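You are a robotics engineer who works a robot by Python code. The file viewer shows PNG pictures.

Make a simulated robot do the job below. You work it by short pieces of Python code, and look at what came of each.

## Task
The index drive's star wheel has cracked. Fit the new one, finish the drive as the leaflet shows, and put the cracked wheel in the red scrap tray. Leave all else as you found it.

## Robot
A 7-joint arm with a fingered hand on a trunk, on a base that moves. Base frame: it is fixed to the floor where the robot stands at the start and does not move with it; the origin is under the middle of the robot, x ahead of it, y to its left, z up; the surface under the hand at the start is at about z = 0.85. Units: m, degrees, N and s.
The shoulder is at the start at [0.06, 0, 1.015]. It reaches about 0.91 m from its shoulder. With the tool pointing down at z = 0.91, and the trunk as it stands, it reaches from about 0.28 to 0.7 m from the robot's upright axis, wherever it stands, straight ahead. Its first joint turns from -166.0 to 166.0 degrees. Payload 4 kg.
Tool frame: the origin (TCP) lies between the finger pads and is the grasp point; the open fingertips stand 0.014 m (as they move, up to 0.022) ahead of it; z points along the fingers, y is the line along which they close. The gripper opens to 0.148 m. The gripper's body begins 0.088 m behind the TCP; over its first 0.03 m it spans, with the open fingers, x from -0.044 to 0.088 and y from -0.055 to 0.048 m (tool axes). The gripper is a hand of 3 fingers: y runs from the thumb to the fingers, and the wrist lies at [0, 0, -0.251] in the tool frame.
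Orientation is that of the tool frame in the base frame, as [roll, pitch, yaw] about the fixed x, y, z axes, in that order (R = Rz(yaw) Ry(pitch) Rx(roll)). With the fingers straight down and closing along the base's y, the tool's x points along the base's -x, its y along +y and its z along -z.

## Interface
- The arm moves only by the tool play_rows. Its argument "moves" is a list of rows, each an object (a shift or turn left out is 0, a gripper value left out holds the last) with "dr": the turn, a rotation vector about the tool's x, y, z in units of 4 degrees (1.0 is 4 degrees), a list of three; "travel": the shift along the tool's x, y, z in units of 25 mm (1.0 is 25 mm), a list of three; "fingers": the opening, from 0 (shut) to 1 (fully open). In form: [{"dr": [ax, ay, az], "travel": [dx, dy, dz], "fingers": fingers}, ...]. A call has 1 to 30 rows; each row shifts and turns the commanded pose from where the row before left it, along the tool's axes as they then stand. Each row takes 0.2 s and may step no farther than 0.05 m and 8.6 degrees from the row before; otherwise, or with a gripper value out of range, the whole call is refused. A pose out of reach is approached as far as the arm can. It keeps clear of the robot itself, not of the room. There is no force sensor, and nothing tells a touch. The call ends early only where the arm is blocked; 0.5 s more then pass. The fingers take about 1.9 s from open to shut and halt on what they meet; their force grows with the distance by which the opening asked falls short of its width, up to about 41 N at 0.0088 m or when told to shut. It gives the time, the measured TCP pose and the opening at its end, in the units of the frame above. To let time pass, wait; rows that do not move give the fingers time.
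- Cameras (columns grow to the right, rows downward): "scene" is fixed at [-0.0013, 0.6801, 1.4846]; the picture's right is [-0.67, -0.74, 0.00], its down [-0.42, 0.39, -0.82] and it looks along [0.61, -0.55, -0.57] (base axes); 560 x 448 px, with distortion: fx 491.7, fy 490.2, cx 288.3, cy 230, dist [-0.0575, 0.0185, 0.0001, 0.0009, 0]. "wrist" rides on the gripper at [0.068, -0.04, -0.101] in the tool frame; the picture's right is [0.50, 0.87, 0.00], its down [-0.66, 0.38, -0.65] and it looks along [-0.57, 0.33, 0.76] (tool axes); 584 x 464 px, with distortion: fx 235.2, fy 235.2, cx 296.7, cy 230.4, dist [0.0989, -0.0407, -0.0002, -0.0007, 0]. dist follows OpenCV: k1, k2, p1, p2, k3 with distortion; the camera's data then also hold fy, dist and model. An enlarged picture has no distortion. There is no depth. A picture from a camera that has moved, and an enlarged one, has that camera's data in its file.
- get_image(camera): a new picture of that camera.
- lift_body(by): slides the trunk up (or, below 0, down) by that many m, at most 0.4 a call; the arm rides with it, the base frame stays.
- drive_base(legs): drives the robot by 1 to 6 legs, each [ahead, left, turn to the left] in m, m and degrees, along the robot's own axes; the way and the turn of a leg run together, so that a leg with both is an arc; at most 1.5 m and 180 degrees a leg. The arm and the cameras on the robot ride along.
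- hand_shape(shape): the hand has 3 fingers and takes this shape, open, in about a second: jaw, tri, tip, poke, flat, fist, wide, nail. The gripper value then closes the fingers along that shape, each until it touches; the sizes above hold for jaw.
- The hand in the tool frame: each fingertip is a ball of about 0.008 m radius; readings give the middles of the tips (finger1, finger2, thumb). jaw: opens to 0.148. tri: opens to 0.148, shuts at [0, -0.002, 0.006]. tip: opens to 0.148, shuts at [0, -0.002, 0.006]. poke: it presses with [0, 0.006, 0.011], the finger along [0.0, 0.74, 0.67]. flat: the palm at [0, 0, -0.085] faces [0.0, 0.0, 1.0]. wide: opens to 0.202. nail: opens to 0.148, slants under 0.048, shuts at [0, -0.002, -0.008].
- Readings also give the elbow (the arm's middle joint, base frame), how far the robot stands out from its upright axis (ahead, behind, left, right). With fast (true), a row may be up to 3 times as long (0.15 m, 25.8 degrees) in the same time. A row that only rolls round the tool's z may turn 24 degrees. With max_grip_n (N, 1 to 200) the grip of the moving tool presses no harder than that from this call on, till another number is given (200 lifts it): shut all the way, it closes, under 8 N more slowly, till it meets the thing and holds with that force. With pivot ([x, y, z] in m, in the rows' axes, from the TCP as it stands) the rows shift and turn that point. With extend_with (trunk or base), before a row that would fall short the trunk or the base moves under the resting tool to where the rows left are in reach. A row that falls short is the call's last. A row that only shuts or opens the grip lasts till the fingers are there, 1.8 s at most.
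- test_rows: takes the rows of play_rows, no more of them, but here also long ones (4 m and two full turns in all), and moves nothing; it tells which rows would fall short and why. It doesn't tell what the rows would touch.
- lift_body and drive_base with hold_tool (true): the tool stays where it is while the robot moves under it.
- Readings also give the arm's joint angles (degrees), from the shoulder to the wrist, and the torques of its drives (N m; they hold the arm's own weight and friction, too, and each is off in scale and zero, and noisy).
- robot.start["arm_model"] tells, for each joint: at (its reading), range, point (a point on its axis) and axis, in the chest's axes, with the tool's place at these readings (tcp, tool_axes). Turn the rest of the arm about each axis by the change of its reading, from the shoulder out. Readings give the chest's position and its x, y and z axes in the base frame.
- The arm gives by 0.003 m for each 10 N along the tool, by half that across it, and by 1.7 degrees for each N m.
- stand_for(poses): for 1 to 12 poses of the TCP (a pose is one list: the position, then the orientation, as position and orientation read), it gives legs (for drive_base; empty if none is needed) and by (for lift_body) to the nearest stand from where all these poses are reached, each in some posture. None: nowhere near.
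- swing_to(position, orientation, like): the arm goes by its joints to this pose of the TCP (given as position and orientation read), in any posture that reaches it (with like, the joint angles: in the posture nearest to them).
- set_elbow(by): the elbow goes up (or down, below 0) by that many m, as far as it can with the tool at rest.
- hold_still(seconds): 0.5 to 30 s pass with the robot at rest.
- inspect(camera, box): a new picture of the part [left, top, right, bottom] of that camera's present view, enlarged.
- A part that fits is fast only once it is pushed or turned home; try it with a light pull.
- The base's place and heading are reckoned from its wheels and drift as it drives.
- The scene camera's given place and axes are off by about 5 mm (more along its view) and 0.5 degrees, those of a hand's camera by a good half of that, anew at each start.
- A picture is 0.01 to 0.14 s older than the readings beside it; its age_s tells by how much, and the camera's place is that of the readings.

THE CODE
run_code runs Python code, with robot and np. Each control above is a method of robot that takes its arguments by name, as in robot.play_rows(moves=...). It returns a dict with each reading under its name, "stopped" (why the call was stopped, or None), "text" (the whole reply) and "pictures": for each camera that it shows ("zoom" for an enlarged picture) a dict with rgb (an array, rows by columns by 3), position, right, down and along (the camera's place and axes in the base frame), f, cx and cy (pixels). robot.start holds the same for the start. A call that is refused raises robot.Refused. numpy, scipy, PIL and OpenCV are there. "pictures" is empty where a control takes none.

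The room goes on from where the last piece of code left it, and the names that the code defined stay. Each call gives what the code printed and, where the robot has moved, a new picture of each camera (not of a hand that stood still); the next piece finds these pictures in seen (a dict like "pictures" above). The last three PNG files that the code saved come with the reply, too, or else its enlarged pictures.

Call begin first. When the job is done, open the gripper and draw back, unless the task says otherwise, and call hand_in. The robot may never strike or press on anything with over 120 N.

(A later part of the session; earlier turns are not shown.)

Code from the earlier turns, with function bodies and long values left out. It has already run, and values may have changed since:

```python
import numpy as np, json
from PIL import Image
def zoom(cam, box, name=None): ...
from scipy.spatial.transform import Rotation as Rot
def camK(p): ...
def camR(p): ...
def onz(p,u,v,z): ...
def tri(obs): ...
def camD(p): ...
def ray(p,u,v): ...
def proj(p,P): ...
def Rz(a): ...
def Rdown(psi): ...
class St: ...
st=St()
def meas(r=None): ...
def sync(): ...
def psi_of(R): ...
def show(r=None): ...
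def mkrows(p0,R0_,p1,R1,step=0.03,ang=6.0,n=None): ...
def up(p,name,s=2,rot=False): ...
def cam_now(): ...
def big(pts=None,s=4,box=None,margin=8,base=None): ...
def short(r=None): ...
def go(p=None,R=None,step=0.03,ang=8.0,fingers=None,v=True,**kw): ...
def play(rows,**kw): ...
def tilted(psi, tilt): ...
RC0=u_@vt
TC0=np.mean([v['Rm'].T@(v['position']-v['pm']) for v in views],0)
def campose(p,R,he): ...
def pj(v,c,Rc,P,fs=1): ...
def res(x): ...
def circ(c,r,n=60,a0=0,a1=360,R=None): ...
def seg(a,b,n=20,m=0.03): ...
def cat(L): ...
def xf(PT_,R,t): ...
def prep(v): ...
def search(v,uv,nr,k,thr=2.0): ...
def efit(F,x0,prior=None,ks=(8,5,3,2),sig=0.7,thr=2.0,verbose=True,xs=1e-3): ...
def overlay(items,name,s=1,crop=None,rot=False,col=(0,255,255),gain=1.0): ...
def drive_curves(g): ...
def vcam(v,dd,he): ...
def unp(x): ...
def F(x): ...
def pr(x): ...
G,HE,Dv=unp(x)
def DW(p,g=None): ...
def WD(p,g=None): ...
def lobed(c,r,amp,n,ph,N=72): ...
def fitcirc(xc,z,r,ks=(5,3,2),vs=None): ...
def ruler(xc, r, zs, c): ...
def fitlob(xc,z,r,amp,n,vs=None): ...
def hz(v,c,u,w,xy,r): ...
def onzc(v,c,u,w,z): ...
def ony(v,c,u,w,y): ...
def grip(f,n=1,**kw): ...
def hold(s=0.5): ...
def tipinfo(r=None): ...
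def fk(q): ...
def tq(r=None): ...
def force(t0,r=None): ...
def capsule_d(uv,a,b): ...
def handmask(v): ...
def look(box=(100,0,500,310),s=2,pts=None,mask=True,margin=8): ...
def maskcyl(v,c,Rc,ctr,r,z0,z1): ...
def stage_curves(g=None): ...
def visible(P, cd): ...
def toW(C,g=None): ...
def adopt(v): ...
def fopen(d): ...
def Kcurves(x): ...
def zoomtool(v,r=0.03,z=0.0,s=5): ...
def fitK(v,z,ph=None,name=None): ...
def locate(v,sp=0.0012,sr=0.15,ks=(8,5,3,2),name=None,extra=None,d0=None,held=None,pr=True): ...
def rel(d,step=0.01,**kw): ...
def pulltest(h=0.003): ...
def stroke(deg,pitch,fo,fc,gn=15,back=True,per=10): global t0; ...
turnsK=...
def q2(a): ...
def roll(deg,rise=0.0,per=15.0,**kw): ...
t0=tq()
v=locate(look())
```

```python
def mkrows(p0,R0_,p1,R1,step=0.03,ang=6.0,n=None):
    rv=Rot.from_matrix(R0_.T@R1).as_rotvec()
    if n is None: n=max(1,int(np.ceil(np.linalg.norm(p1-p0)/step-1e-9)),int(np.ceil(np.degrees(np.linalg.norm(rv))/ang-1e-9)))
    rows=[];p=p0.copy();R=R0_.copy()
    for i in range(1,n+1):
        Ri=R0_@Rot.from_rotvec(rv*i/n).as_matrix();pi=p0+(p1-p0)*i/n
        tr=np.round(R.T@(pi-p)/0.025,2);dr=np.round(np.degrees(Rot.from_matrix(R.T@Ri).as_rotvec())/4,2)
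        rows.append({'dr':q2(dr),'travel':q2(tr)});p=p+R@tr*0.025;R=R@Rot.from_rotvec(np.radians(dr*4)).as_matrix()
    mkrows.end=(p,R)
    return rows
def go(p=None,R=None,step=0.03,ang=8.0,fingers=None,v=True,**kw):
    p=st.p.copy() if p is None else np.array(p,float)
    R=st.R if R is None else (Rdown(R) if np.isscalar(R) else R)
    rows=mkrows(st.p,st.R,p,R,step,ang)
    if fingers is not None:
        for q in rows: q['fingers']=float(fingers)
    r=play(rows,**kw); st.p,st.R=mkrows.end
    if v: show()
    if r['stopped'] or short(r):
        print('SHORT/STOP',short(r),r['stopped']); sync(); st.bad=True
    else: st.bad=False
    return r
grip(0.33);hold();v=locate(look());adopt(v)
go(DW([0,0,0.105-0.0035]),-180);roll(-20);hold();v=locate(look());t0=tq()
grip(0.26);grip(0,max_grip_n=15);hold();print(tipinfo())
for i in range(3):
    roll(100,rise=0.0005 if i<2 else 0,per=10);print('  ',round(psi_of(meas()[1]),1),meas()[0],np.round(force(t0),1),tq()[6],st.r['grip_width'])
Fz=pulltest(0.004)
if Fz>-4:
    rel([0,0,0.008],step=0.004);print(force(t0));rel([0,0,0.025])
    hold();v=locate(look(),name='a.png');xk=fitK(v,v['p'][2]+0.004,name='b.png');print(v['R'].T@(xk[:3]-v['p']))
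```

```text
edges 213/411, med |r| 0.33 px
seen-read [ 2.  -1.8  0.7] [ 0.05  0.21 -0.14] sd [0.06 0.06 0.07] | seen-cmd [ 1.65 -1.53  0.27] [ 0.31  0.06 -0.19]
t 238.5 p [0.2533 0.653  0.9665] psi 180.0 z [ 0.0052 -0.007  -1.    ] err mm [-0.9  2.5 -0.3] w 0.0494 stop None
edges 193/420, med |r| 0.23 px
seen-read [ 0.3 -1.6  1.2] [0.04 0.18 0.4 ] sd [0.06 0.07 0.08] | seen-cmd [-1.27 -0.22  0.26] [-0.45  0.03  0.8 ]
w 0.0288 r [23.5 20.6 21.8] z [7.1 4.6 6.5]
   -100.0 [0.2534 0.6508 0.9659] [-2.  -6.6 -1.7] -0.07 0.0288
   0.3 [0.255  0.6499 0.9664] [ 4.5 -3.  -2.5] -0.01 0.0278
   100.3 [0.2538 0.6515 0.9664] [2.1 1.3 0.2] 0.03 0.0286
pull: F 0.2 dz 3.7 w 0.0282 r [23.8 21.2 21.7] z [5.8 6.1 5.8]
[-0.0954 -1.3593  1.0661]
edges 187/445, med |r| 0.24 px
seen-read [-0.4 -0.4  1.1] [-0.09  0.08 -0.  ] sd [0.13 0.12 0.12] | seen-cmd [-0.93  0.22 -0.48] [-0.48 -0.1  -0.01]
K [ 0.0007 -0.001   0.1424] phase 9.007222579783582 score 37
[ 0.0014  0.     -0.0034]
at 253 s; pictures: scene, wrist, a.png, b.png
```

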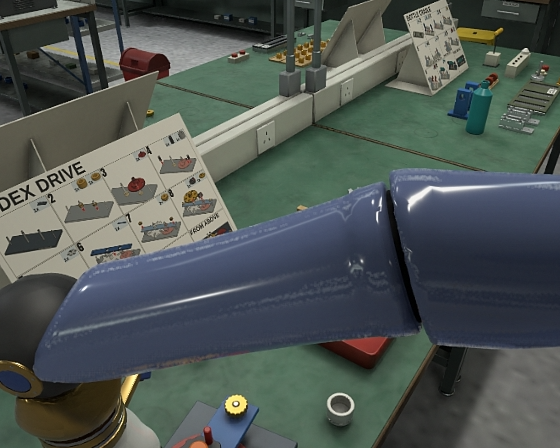

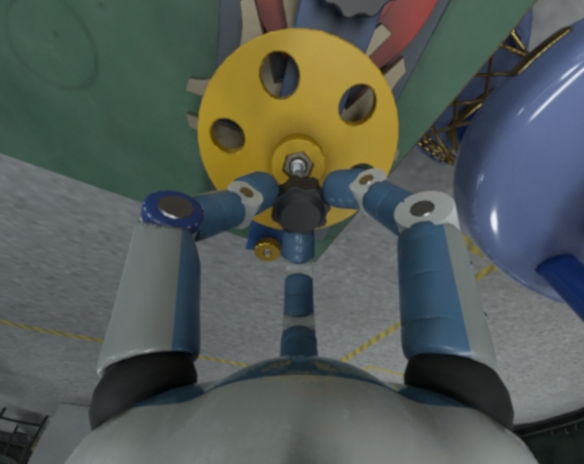

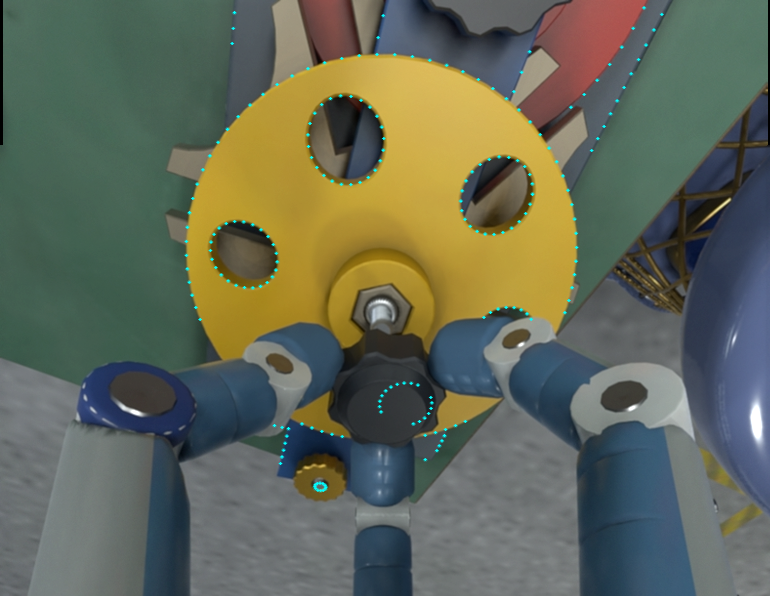

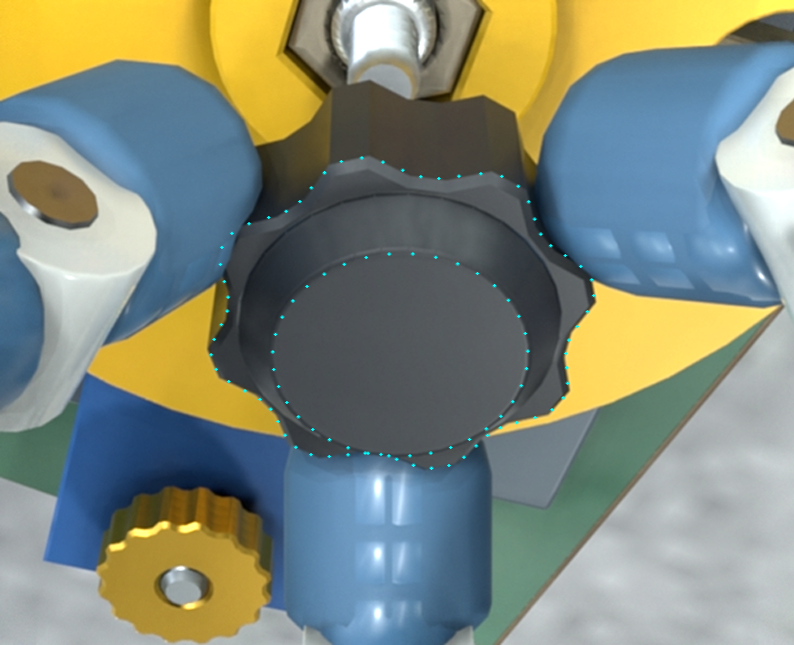

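```python
def touchdown(zmin,Ft=3.0,step=0.001,pr=False):
    rel([0,0,-step]);t=tq()
    while st.p[2]>zmin:
        rel([0,0,-step]);Fz=force(t)
        if pr: print('   ',np.round(st.p[2],4),meas()[0],np.round(Fz,1))
        if Fz[2]>Ft: print('touch at cmd %.4f read %.4f'%(st.p[2],meas()[0][2]),np.round(Fz,1));return True
    print('no touch, cmd %.4f read %.4f'%(st.p[2],meas()[0][2]));return False
def release(f1,f2):
    grip(f1);hold();grip(f2);hold()
PARK={}
def park(name,xy,psi,zt,f1,f2,zsafe=1.02):
    go([st.p[0],st.p[1],max(st.p[2],zsafe)],v=False)
    go([xy[0],xy[1],st.p[2]],psi,v=False);go([xy[0],xy[1],zt+0.03],v=False);go([xy[0],xy[1],zt+0.006],step=0.012)
    touchdown(zt-0.006)
    PARK[name]=dict(p=meas()[0].copy(),R=meas()[1].copy(),pc=st.p.copy())
    release(f1,f2);rel([0,0,0.012],step=0.006);rel([0,0,0.05],step=0.025)
adopt(v)
park('K',DW([-0.04,0.15,0])[:2],-20,0.866,0.24,0.33)
hold();u=look(pts=[PARK['K']['p']+[a,b,-0.005] for a in(-.03,.03) for b in(-.03,.03)],s=5);Image.fromarray(u['rgb']).save('a.png')
```

```text
t 260.0 p [0.3762 0.7483 0.8724] psi -19.7 z [ 0.0039  0.0005 -1.    ] err mm [-0.6  2.7  0.3] w 0.0289 stop None
touch at cmd 0.8631 read 0.8636 [-0.6 -0.4  4.1]
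at 271 s; pictures: scene, wrist, a.png
```

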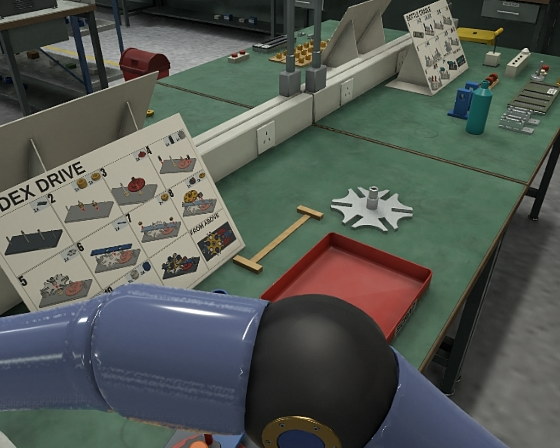

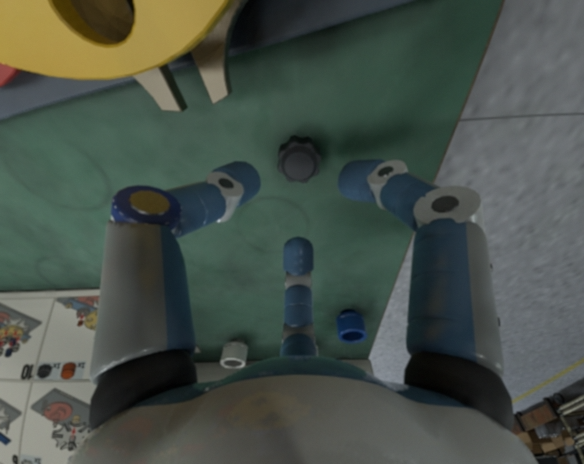

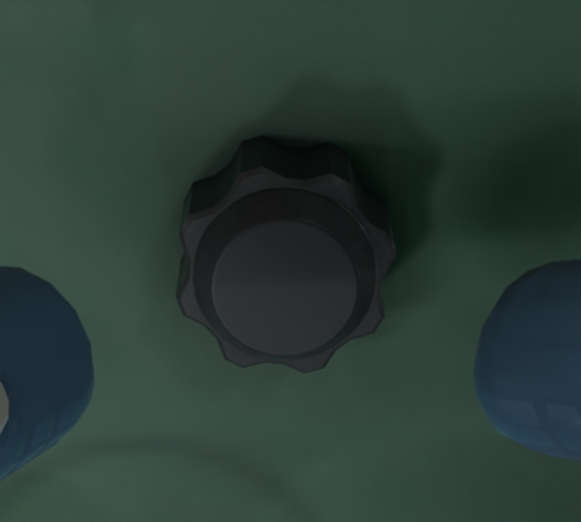

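```python
def servo(P,psi,tol=0.0006,n=3,gain=0.8,held=None,name=None,**kw):
    """bring the TCP to P (drive-consistent coordinates) by looking"""
    for i in range(n):
        hold();v=locate(look(),held=held,pr=False,name=name,**kw)
        e=np.array(P)-v['p'];Rt=Rdown(psi) if np.isscalar(psi) else psi;er=Rot.from_matrix(Rt@v['R'].T).as_rotvec()
        print('servo err mm',np.round(e*1e3,2),'deg',np.round(np.degrees(er),2))
        adopt(v)
        if (np.linalg.norm(e)<tol and np.degrees(np.linalg.norm(er))<0.5) or i==n-1: break
        g=1.0 if np.linalg.norm(e)>0.003 else gain
        go(st.p+g*e,Rot.from_rotvec(er*(0.6 if np.degrees(np.linalg.norm(er))<1 else 1)).as_matrix()@st.R,v=False)
    return v
go([st.p[0],st.p[1],1.02],v=False)
OP=DW([0.1097,0,0.0865])
go(OP+[0,0,0.06],-37.1,fingers=0.25);go(OP+[0,0,0.028],v=False)
v=servo(OP+[0,0,0.028],-37.1)
go(OP+[0,0,0.002],step=0.009,v=False);v=servo(OP,-37.1,n=2,name='a.png')
t0=tq();grip(0.19);hold();grip(0,max_grip_n=35);hold();print(tipinfo(),force(t0))
u=zoomtool(v);Image.fromarray(u['rgb']).save('b.png')
```

```text
t 274.7 p [0.2963 0.5526 1.012 ] psi -36.7 z [-0.0007  0.0049 -1.    ] err mm [-0.6  3.1  0.3] w 0.0378 stop None
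servo err mm [-0.22 -1.46  0.41] deg [-0.36  0.24 -0.5 ]
servo err mm [ 0.11  0.2  -1.2 ] deg [-0.3  -0.16  0.25]
servo err mm [ 0.11  0.11 -0.02] deg [-0.28 -0.15  0.24]
servo err mm [ 0.23  0.86 -2.01] deg [ 0.16 -0.11  0.11]
servo err mm [-0.37  0.08 -0.79] deg [ 0.11 -0.06  0.15]
w 0.0175 r [15.9 15.7 15. ] z [5.6 5.4 4.9] [-0.7072 -2.1041 -1.8341]
at 284 s; pictures: scene, wrist, a.png, b.png
```

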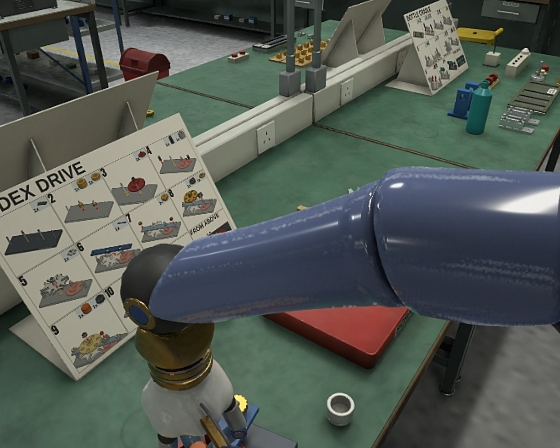

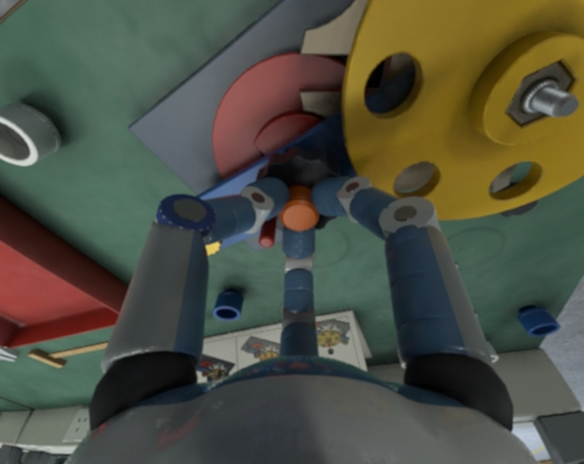

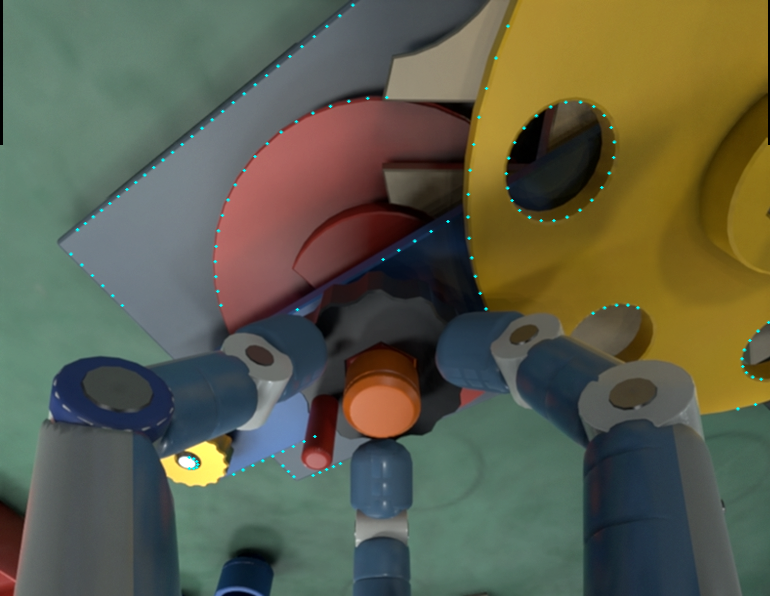

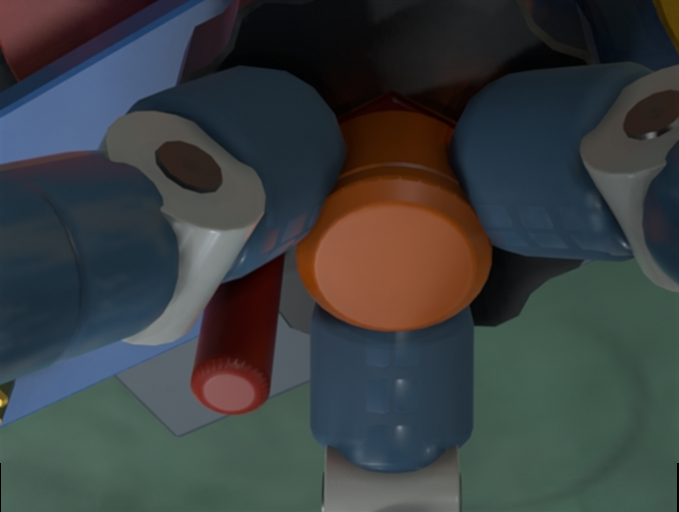

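```python
t0=tq()
for i in range(12):
    rel([0,0,0.0015]);Fz=force(t0);print(np.round(st.p[2],4),meas()[0],np.round(Fz,1),tipinfo())
    if Fz[2]<-28: break
hold();v=locate(look(),name='a.png',held=(0.013,-0.015,0.004));u=zoomtool(v);Image.fromarray(u['rgb']).save('b.png')
```

```text
0.9541 [0.2972 0.5501 0.951 ] [-0.8 -2.8 -2. ] w 0.0175 r [15.9 15.7 15. ] z [5.6 5.4 4.9]
0.9556 [0.2971 0.5501 0.9512] [ 1.8 -0.6 -5.8] w 0.0175 r [15.9 15.7 15. ] z [5.6 5.4 4.9]
0.9571 [0.2961 0.5493 0.9553] [ 1.  -0.6  0.8] w 0.0175 r [15.9 15.7 15. ] z [5.6 5.4 4.9]
0.9586 [0.2975 0.551  0.9564] [-0.3  0.7  2.6] w 0.0178 r [15.9 15.7 15. ] z [5.6 5.4 4.9]
0.9601 [0.2972 0.5496 0.9579] [1.  0.6 1.4] w 0.0175 r [16.1 13.5 15. ] z [4.7 5.4 4.9]
0.9616 [0.2973 0.5489 0.9598] [1.7 0.1 1.2] w 0.0175 r [17.5 13.1 15. ] z [5.4 5.  4.9]
0.9631 [0.2955 0.5495 0.9617] [1.8 2.3 2.7] w 0.0173 r [16.6 13.9 15. ] z [5.  4.9 4.9]
0.9646 [0.2962 0.5502 0.9621] [0.4 1.7 1.3] w 0.0176 r [16.7 14.  15. ] z [4.8 5.1 4.9]
0.9661 [0.2958 0.551  0.9643] [0.3 2.  1.7] w 0.0176 r [16.5 14.  15. ] z [5.5 5.1 4.9]
0.9676 [0.2956 0.5501 0.9643] [0.5 1.7 2.1] w 0.0124 r [20.9 20.8  2.5] z [-7.1 -8.9 -5.5]
0.9691 [0.2968 0.5498 0.9659] [-0.5  1.8  2.7] w 0.0002 r [14.3 17.1  0.8] z [4.8 3.4 4.8]
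0.9706 [0.297 0.55  0.968] [-0.2  1.6  2.6] w 0.0002 r [14.6 14.3  1.9] z [-1.6  5.1  3.6]
edges 141/421, med |r| 0.28 px
seen-read [-0.1 -0.7  1. ] [ 0.15  0.27 -0.19] sd [0.13 0.07 0.12] | seen-cmd [-0.31 -0.08 -1.58] [ 0.08 -0.03 -0.04]
at 298 s; pictures: scene, wrist, a.png, b.png
```

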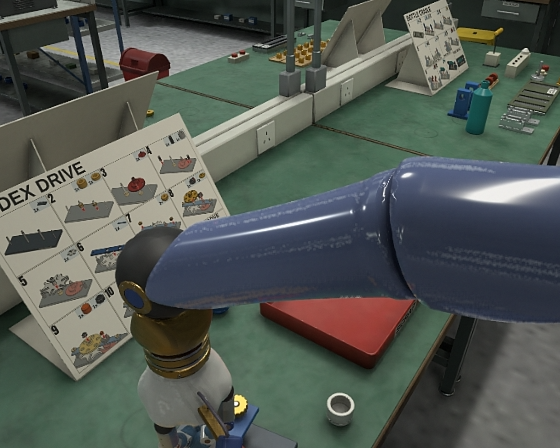

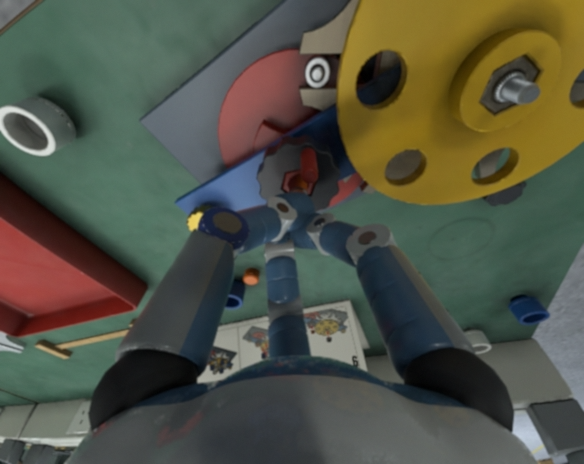

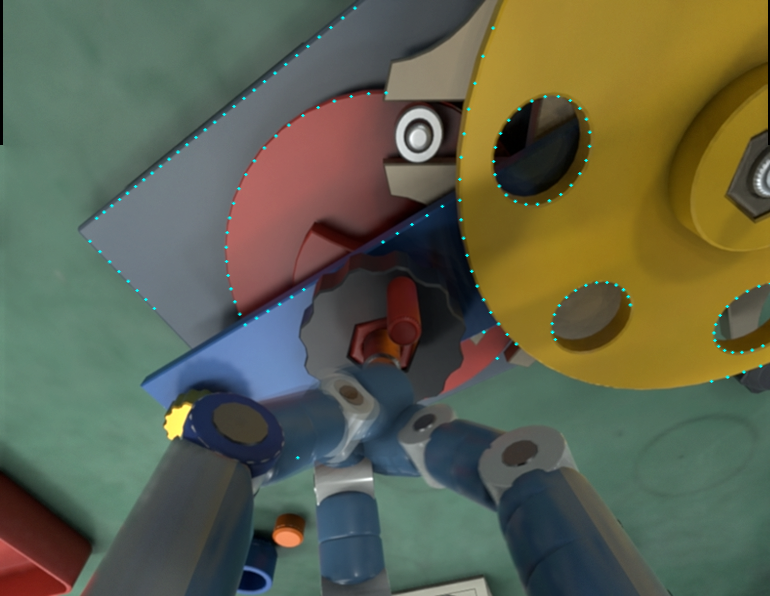

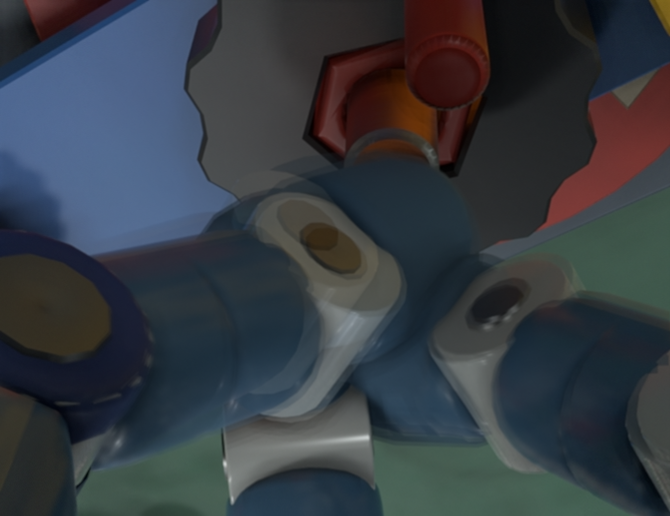

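```python
adopt(v)
rel([0,0,0.04],step=0.02);grip(0.5);hold()
go([0.40,0.48,1.03],-37);hold()
w=cam_now()
up(zoom('wrist',[200,60,420,300]),'a.png',1.8)
up(zoom('scene',[150,270,300,390]),'b.png',1.5)
```

```text
t 304.6 p [0.401  0.4822 1.0304] psi -36.6 z [ 0.0028 -0.0021 -1.    ] err mm [1.  2.2 0.4] w 0.0738 stop None
at 305 s; pictures: scene, wrist, a.png, b.png
```

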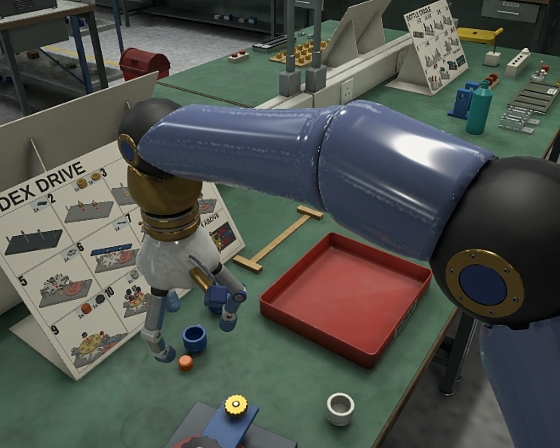

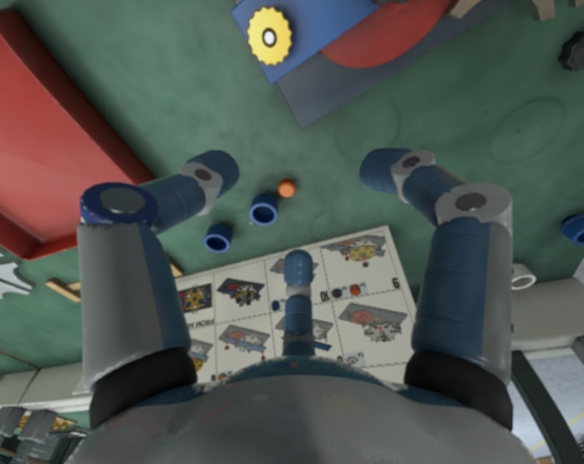

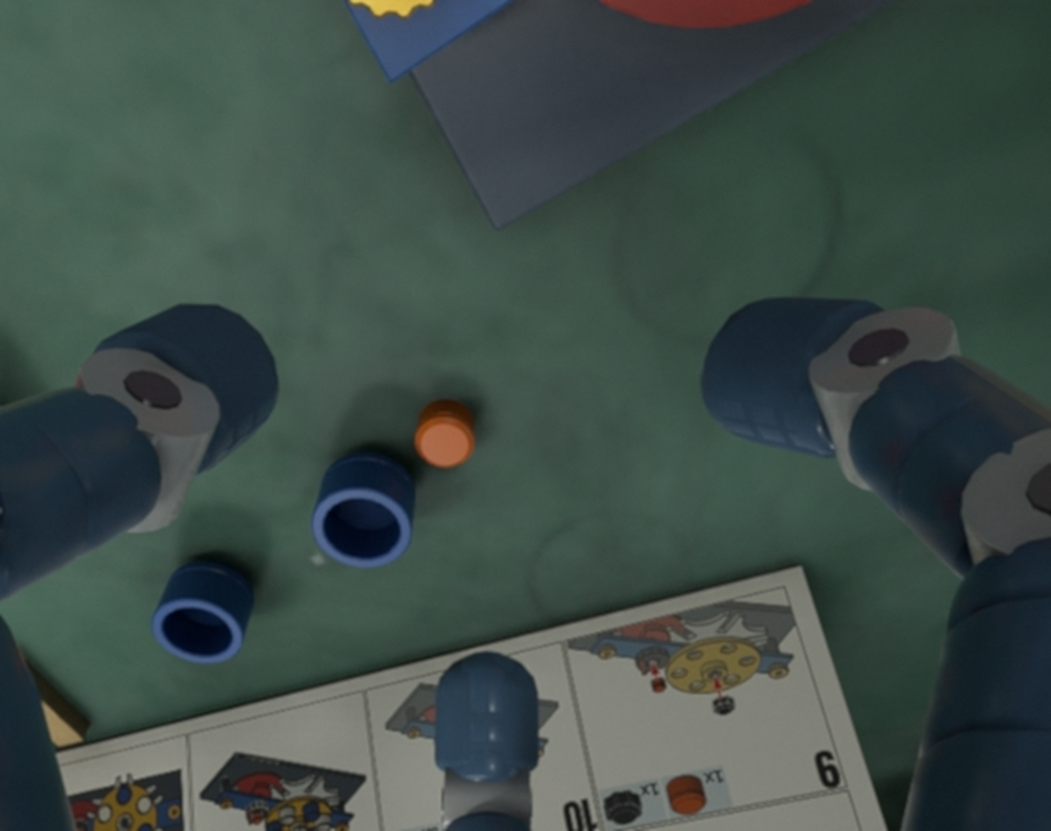

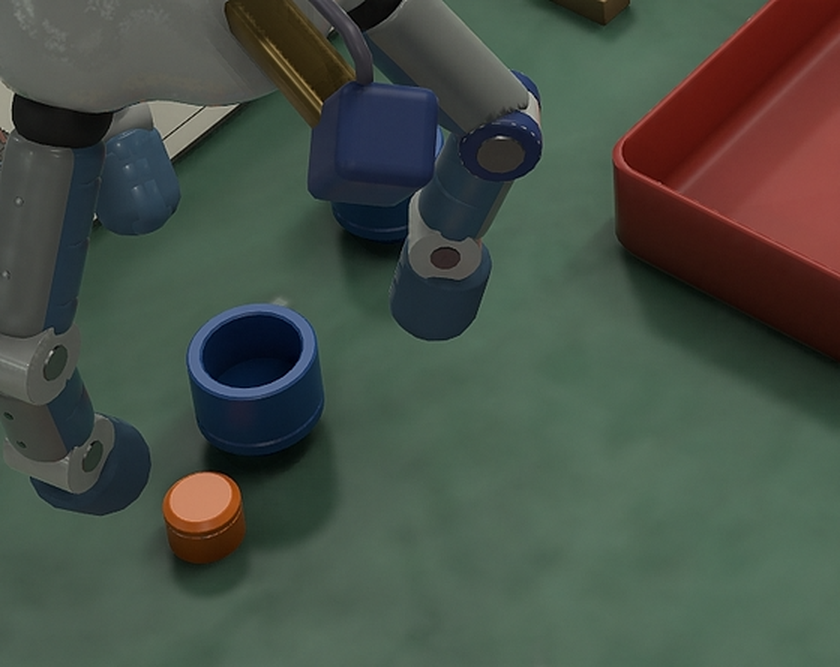

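```python
go(DW([0.085,-0.01,0.16]),-7);hold()
v=locate(look(s=3),name='a.png')
u=look(pts=[DW([0.11+a,b,z]) for a in(-.035,.035) for b in(-.035,.035) for z in(0.06,0.1)],s=6);u['cam']=v['cam']
best=[]
def handle_curves(a):
    c=np.array([0.1097+0.0208*np.cos(a),0.0208*np.sin(a),0.0959]);return toW(circ(c,0.0043,24))
def score(u,C,k=3,thr=1.0):
    P,T=C;uv=pj(u,*u['cam'],P);d=pj(u,*u['cam'],P+T*1e-4)-uv;d/=np.linalg.norm(d,axis=1)[:,None]
    off,ok=search(u,uv,np.c_[-d[:,1],d[:,0]],k,thr);return np.sum(ok*np.exp(-off**2/2))
As=np.radians(np.arange(-180,180,1.0));sc=[score(u,handle_curves(a),4,4) for a in As];ah=As[np.argmax(sc)];print(np.degrees(ah),max(sc))
overlay([(u,*u['cam'],handle_curves(ah)[0])],'b.png',1.3,gain=1.5)
```

```text
t 306.7 p [0.2779 0.5689 1.0246] psi -6.5 z [ 0.0031 -0.0039 -1.    ] err mm [-0.1  0.5 -0.7] w 0.0738 stop None
edges 319/452, med |r| 0.34 px
seen-read [-0.3 -0.3  0.5] [ 0.03  0.06 -0.24] sd [0.11 0.09 0.08] | seen-cmd [-0.7   0.37 -0.19] [-0.28 -0.01  0.17]
-135.0 12.539409133785526
at 307 s; pictures: scene, wrist, a.png, b.png
```

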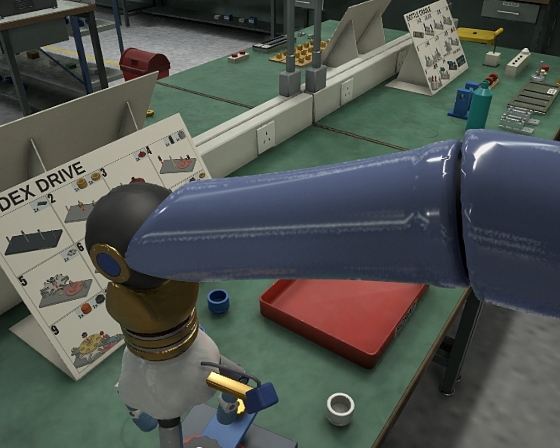

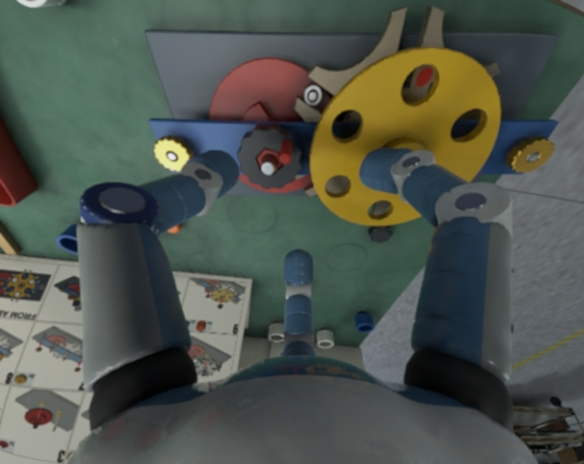

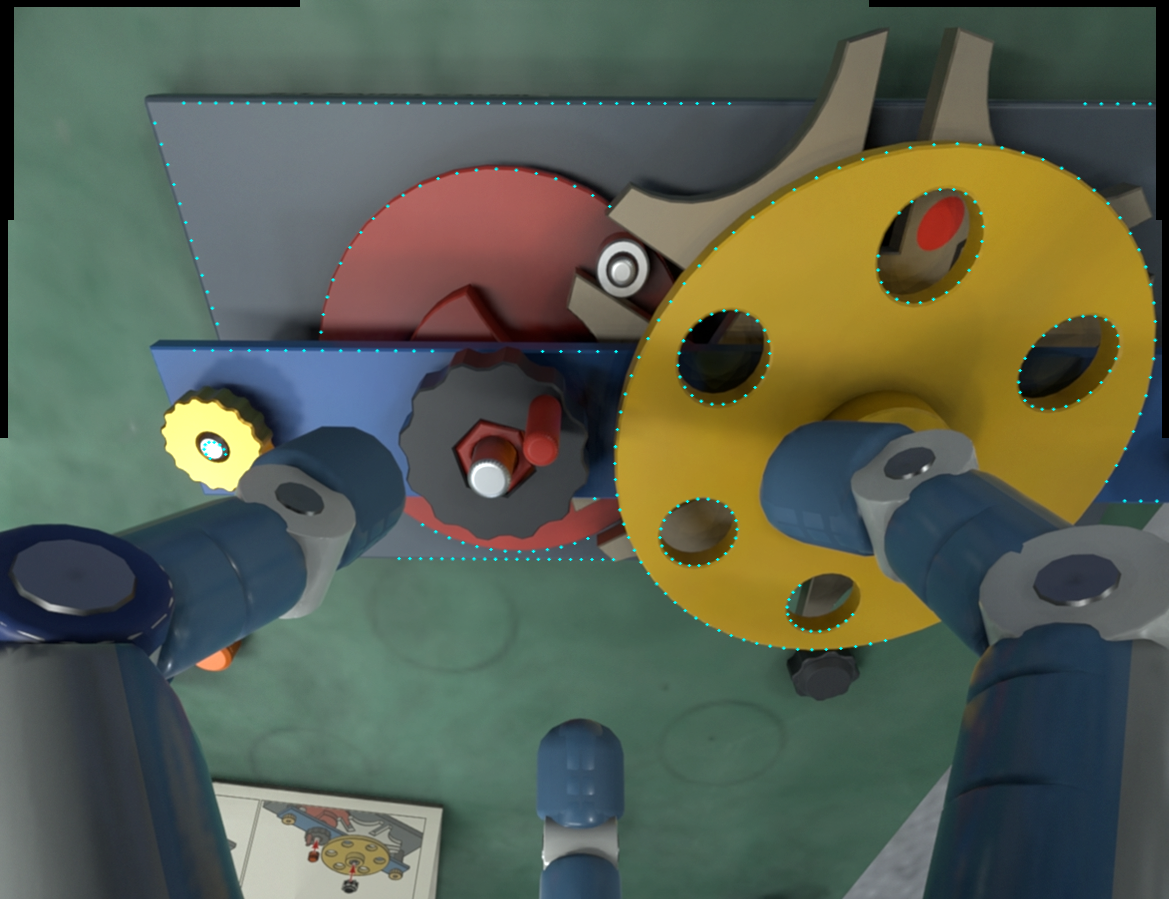

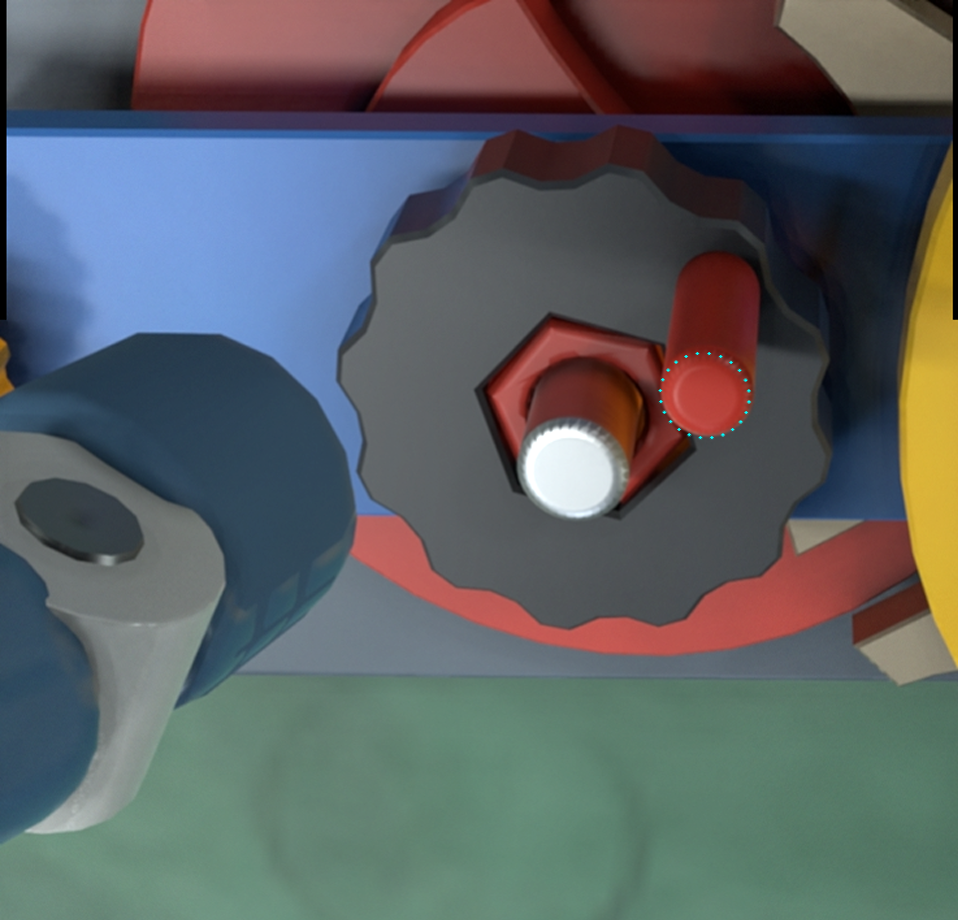

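```python
def hexc(c,r,a,n=6,m=0.12):
    V=[np.array(c)+r*np.array([np.cos(a+i*np.pi/3),np.sin(a+i*np.pi/3),0]) for i in range(7)]
    return cat([seg(V[i],V[i+1],n,m) for i in range(6)])
uk=u
x=efit(lambda x:[(uk,*uk['cam'],*toW(cat([hexc([0.1097,0,0.0703],x[0],x[1]),circ([0.1097,0,x[2]],x[3],24)])))],[0.0125,np.radians(-135+0),0.083,0.006],ks=(20,12,6,3));print('knob hex r, angle, post top z, r',x,np.degrees(x[1]))
overlay([(uk,*uk['cam'],toW(cat([hexc([0.1097,0,0.0703],x[0],x[1]),circ([0.1097,0,x[2]],x[3],24)]))[0])],'c.png',1.5,[400,250,800,600],gain=1.5)
adopt(v);go(DW([0,0,0.135]),-7,fingers=0.4);hold()
v=locate(look())
u=look(pts=[DW([a,b,z]) for a in(-.022,.022) for b in(-.022,.022) for z in(0.07,0.1)],s=6);u['cam']=v['cam']
As=np.radians(np.arange(0,60,1.0));sc=[score(u,toW(hexc([0,0,0.0802],0.0115,a)),5,4) for a in As];a0=As[np.argmax(sc)]
fn=lambda x:toW(cat([hexc([0,0,0.0802],x[0],x[1]),circ([0,0,x[2]],x[3],24)]))
x=efit(lambda x:[(u,*u['cam'],*fn(x))],[0.0115,a0,0.094,0.003],ks=(12,6,3));print(x,np.degrees(x[1]),np.degrees(G['ah']))
overlay([(u,*u['cam'],fn(x)[0])],'b.png',1.8,gain=1.5)
```

```text
edges 55/60, med |r| 0.72 px
knob hex r, angle, post top z, r [ 0.0129 -2.3465  0.0823  0.0056] -134.44250224945145
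t 308.3 p [0.2541 0.6516 0.9979] psi -6.6 z [ 0.0085 -0.0027 -1.    ] err mm [-0.1  1.1 -2.4] w 0.0592 stop None
edges 265/437, med |r| 0.29 px
seen-read [ 0.2 -0.1  1.2] [ 0.04  0.36 -0.23] sd [0.09 0.09 0.09] | seen-cmd [ 0.29  0.54 -1.11] [-0.03 -0.14  0.17]
edges 50/60, med |r| 0.78 px
[0.0115 0.1078 0.0957 0.0029] 6.175295152189062 -30.6344874308721
at 309 s; pictures: scene, wrist, c.png, b.png
```

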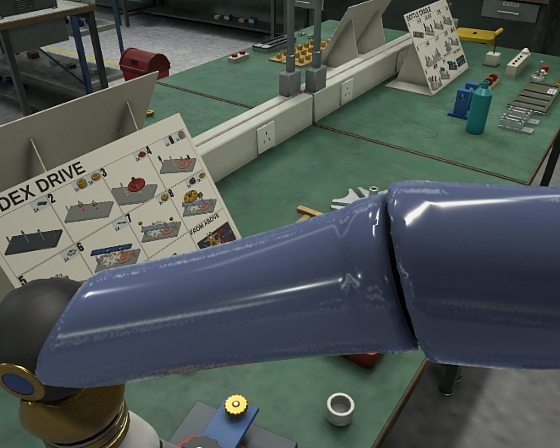

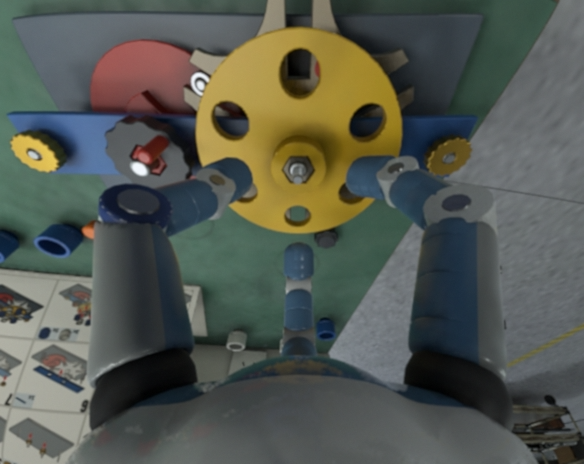

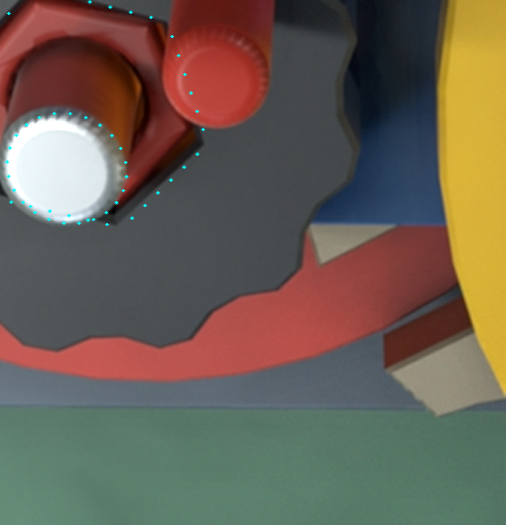

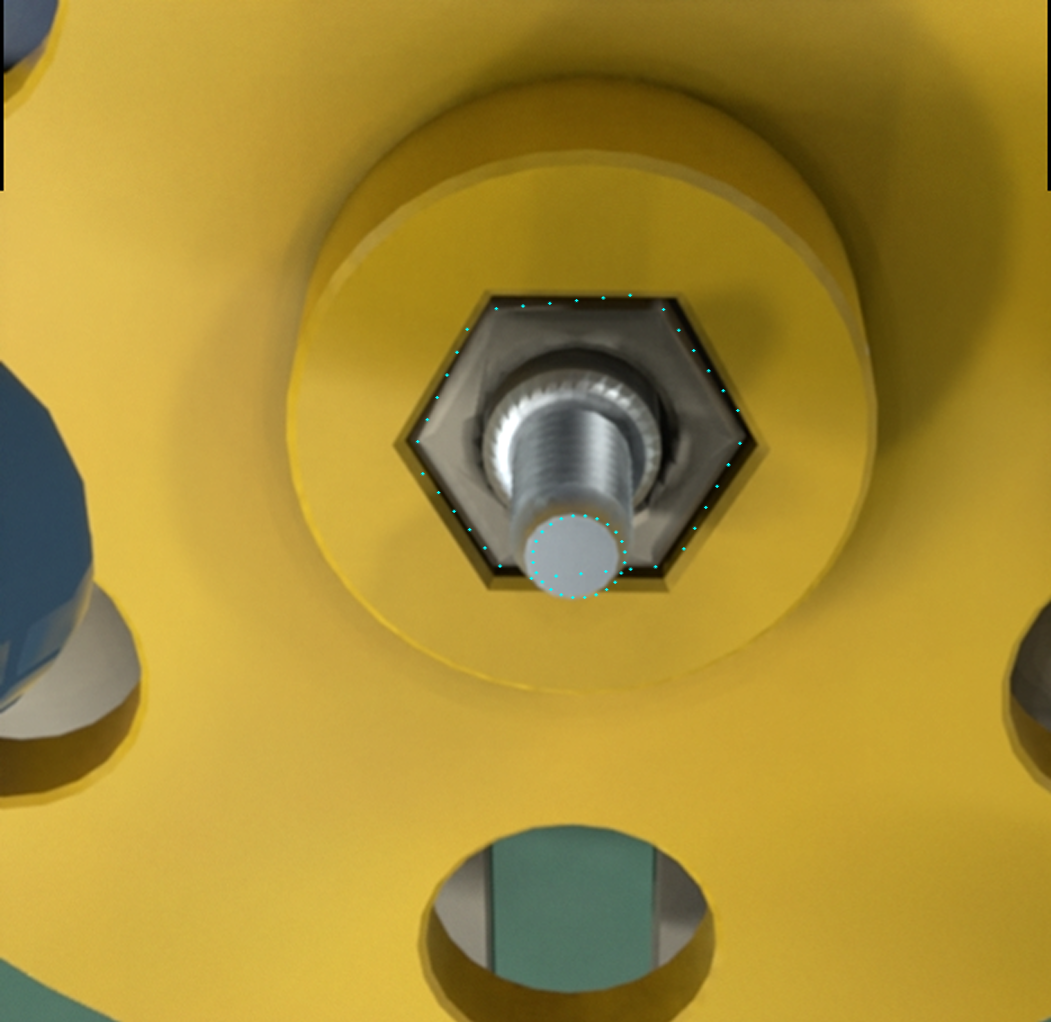

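```python
def fix(w):
    """picture dict with the calibrated mount"""
    Rm=camR(w)@RC0.T;pm=np.array(w['position'])-Rm@TC0;c,Rc=campose(pm,Rm,HE)
    q=dict(w);q.update(position=c,right=Rc[:,0],down=Rc[:,1],along=Rc[:,2]);return q
wf=fix(w)
for n,(a,b,z) in dict(cup2=(264,214,.885),cup1=(217,243,.885),orange=(287,189,.866),tray=(25,255,.885),tray2=(150,178,.851),tray3=(10,10,.885),leaf=(389,226,.855),leaf2=(178,275,.855)).items(): print(n,onz(wf,a,b,z))
adopt(v);HP=DW([0,0,0.0820])
go(HP+[0,0,0.025],-7,fingers=0.36,v=False);go(HP+[0,0,0.002],step=0.008,v=False);v=servo(HP,-7,n=3)
t0=tq();grip(0.30);hold();grip(0,max_grip_n=12);hold();print(tipinfo(),force(t0))
def liftslow(n,h=0.002,Fmax=15):
    t=tq()
    for i in range(n):
        rel([0,0,h]);Fz=force(t);print(np.round(st.p[2],4),meas()[0],np.round(Fz,1),tipinfo())
        if Fz[2]<-Fmax: return False
    return True
liftslow(6)
```

```text
cup2 [0.5056 0.4251 0.885 ]
cup1 [0.5511 0.3448 0.885 ]
orange [0.4824 0.4589 0.866 ]
tray [0.5428 0.0577 0.885 ]
tray2 [0.4561 0.28   0.851 ]
tray3 [0.2877 0.2714 0.885 ]
leaf [0.573  0.6039 0.855 ]
leaf2 [0.6516 0.2277 0.855 ]
servo err mm [-0.75  0.04 -2.66] deg [-0.15 -0.12  0.15]
servo err mm [-0.46 -0.37 -0.46] deg [-0.44  0.16 -0.31]
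servo err mm [ 0.12  0.18 -0.5 ] deg [-0.17 -0.03 -0.27]
w 0.0380 r [24.6 25.7 24.6] z [4.9 5.4 5.2] [-0.4359 -0.6227 -1.4314]
0.9498 [0.2529 0.6528 0.9468] [ 0.2  0.5 -3.5] w 0.0380 r [24.6 25.7 24.6] z [4.9 5.4 5.2]
0.9518 [0.2534 0.6517 0.9495] [-0.2 -0.1 -2.8] w 0.0380 r [24.6 25.7 24.6] z [4.9 5.4 5.2]
0.9538 [0.2541 0.6506 0.9527] [-0.7  0.5 -2.2] w 0.0379 r [24.6 25.3 24.6] z [4.9 5.5 5.2]
0.9558 [0.2543 0.6514 0.9533] [-0.1  0.4 -3.6] w 0.0379 r [24.  25.3 24.6] z [4.7 5.  5.2]
0.9578 [0.2545 0.652  0.9558] [ 0.6  0.8 -3.6] w 0.0374 r [24.  25.3 24.6] z [4.7 5.  5.2]
0.9598 [0.2515 0.6513 0.958 ] [-0.6  0.3 -2. ] w 0.0374 r [24.  25.3 24.6] z [4.7 5.  5.2]
at 319 s; pictures: scene, wrist, 578_zoom.png, 579_zoom.png, 580_zoom.png
```

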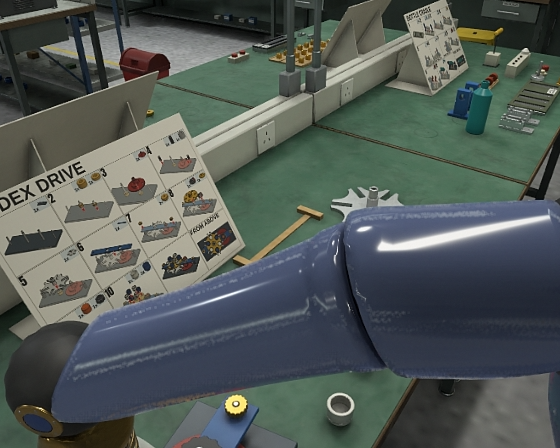

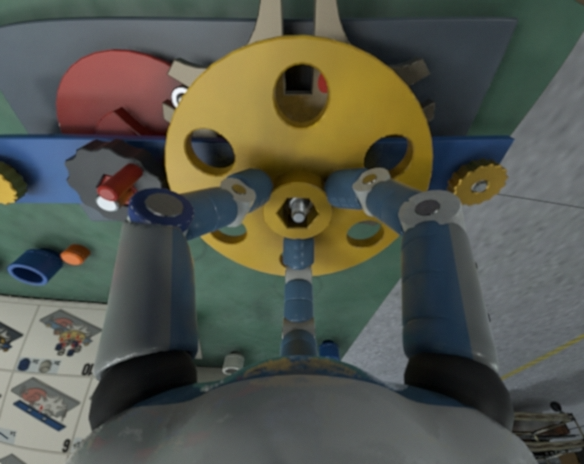

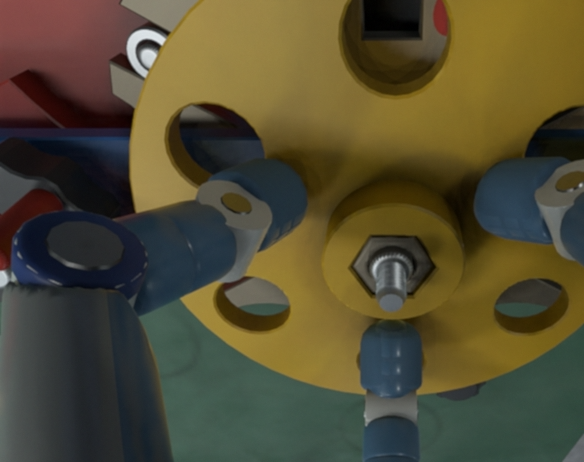

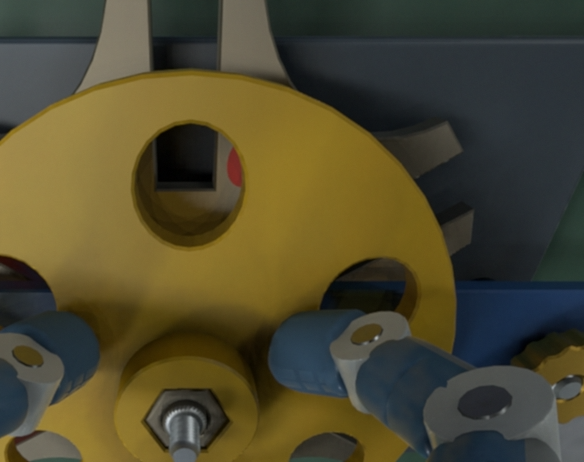

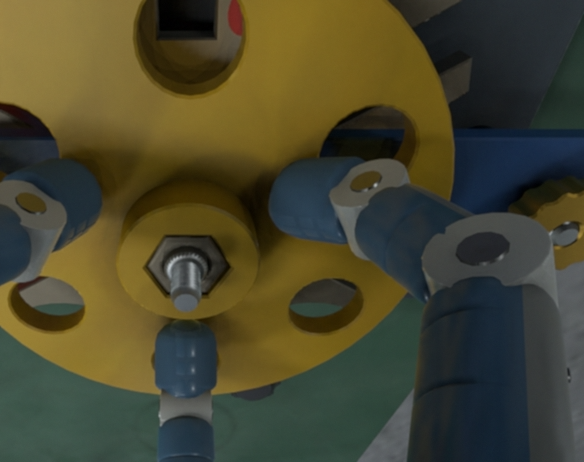

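```python
def tiny():
    Image.fromarray(np.zeros((4,4,3),np.uint8)).save('t.png')
go(st.p+[0,0,0.035],step=0.004,v=False);print(tipinfo())
st.on['dial']=False
go(st.p+[0,0,0.045],step=0.015,v=False)
go([0.392,0.378,st.p[2]],-7,step=0.025);go([0.392,0.378,0.93],step=0.02);hold()
u=look(box=(60,0,530,330),s=1.6,mask=False)
c=campose(u['pm'],u['Rm'],HE)
overlay([(u,*c,circ([0.392,0.378,0.851],0.075,60)[0])],'a.png',1.3)
up(zoom('scene',[170,270,400,448]),'b.png',1.5)
```

```text
w 0.0373 r [24.  25.3 24.6] z [4.7 5.  5.2]
t 325.4 p [0.3889 0.3786 1.0387] psi -7.5 z [ 0.0013 -0.0037 -1.    ] err mm [-3.2  0.5 -1.1] w 0.0372 stop None
t 327.1 p [0.3902 0.3803 0.9301] psi -7.5 z [ 0.0028 -0.0056 -1.    ] err mm [-1.9  2.2  0. ] w 0.0376 stop None
at 328 s; pictures: scene, wrist, a.png, b.png
```

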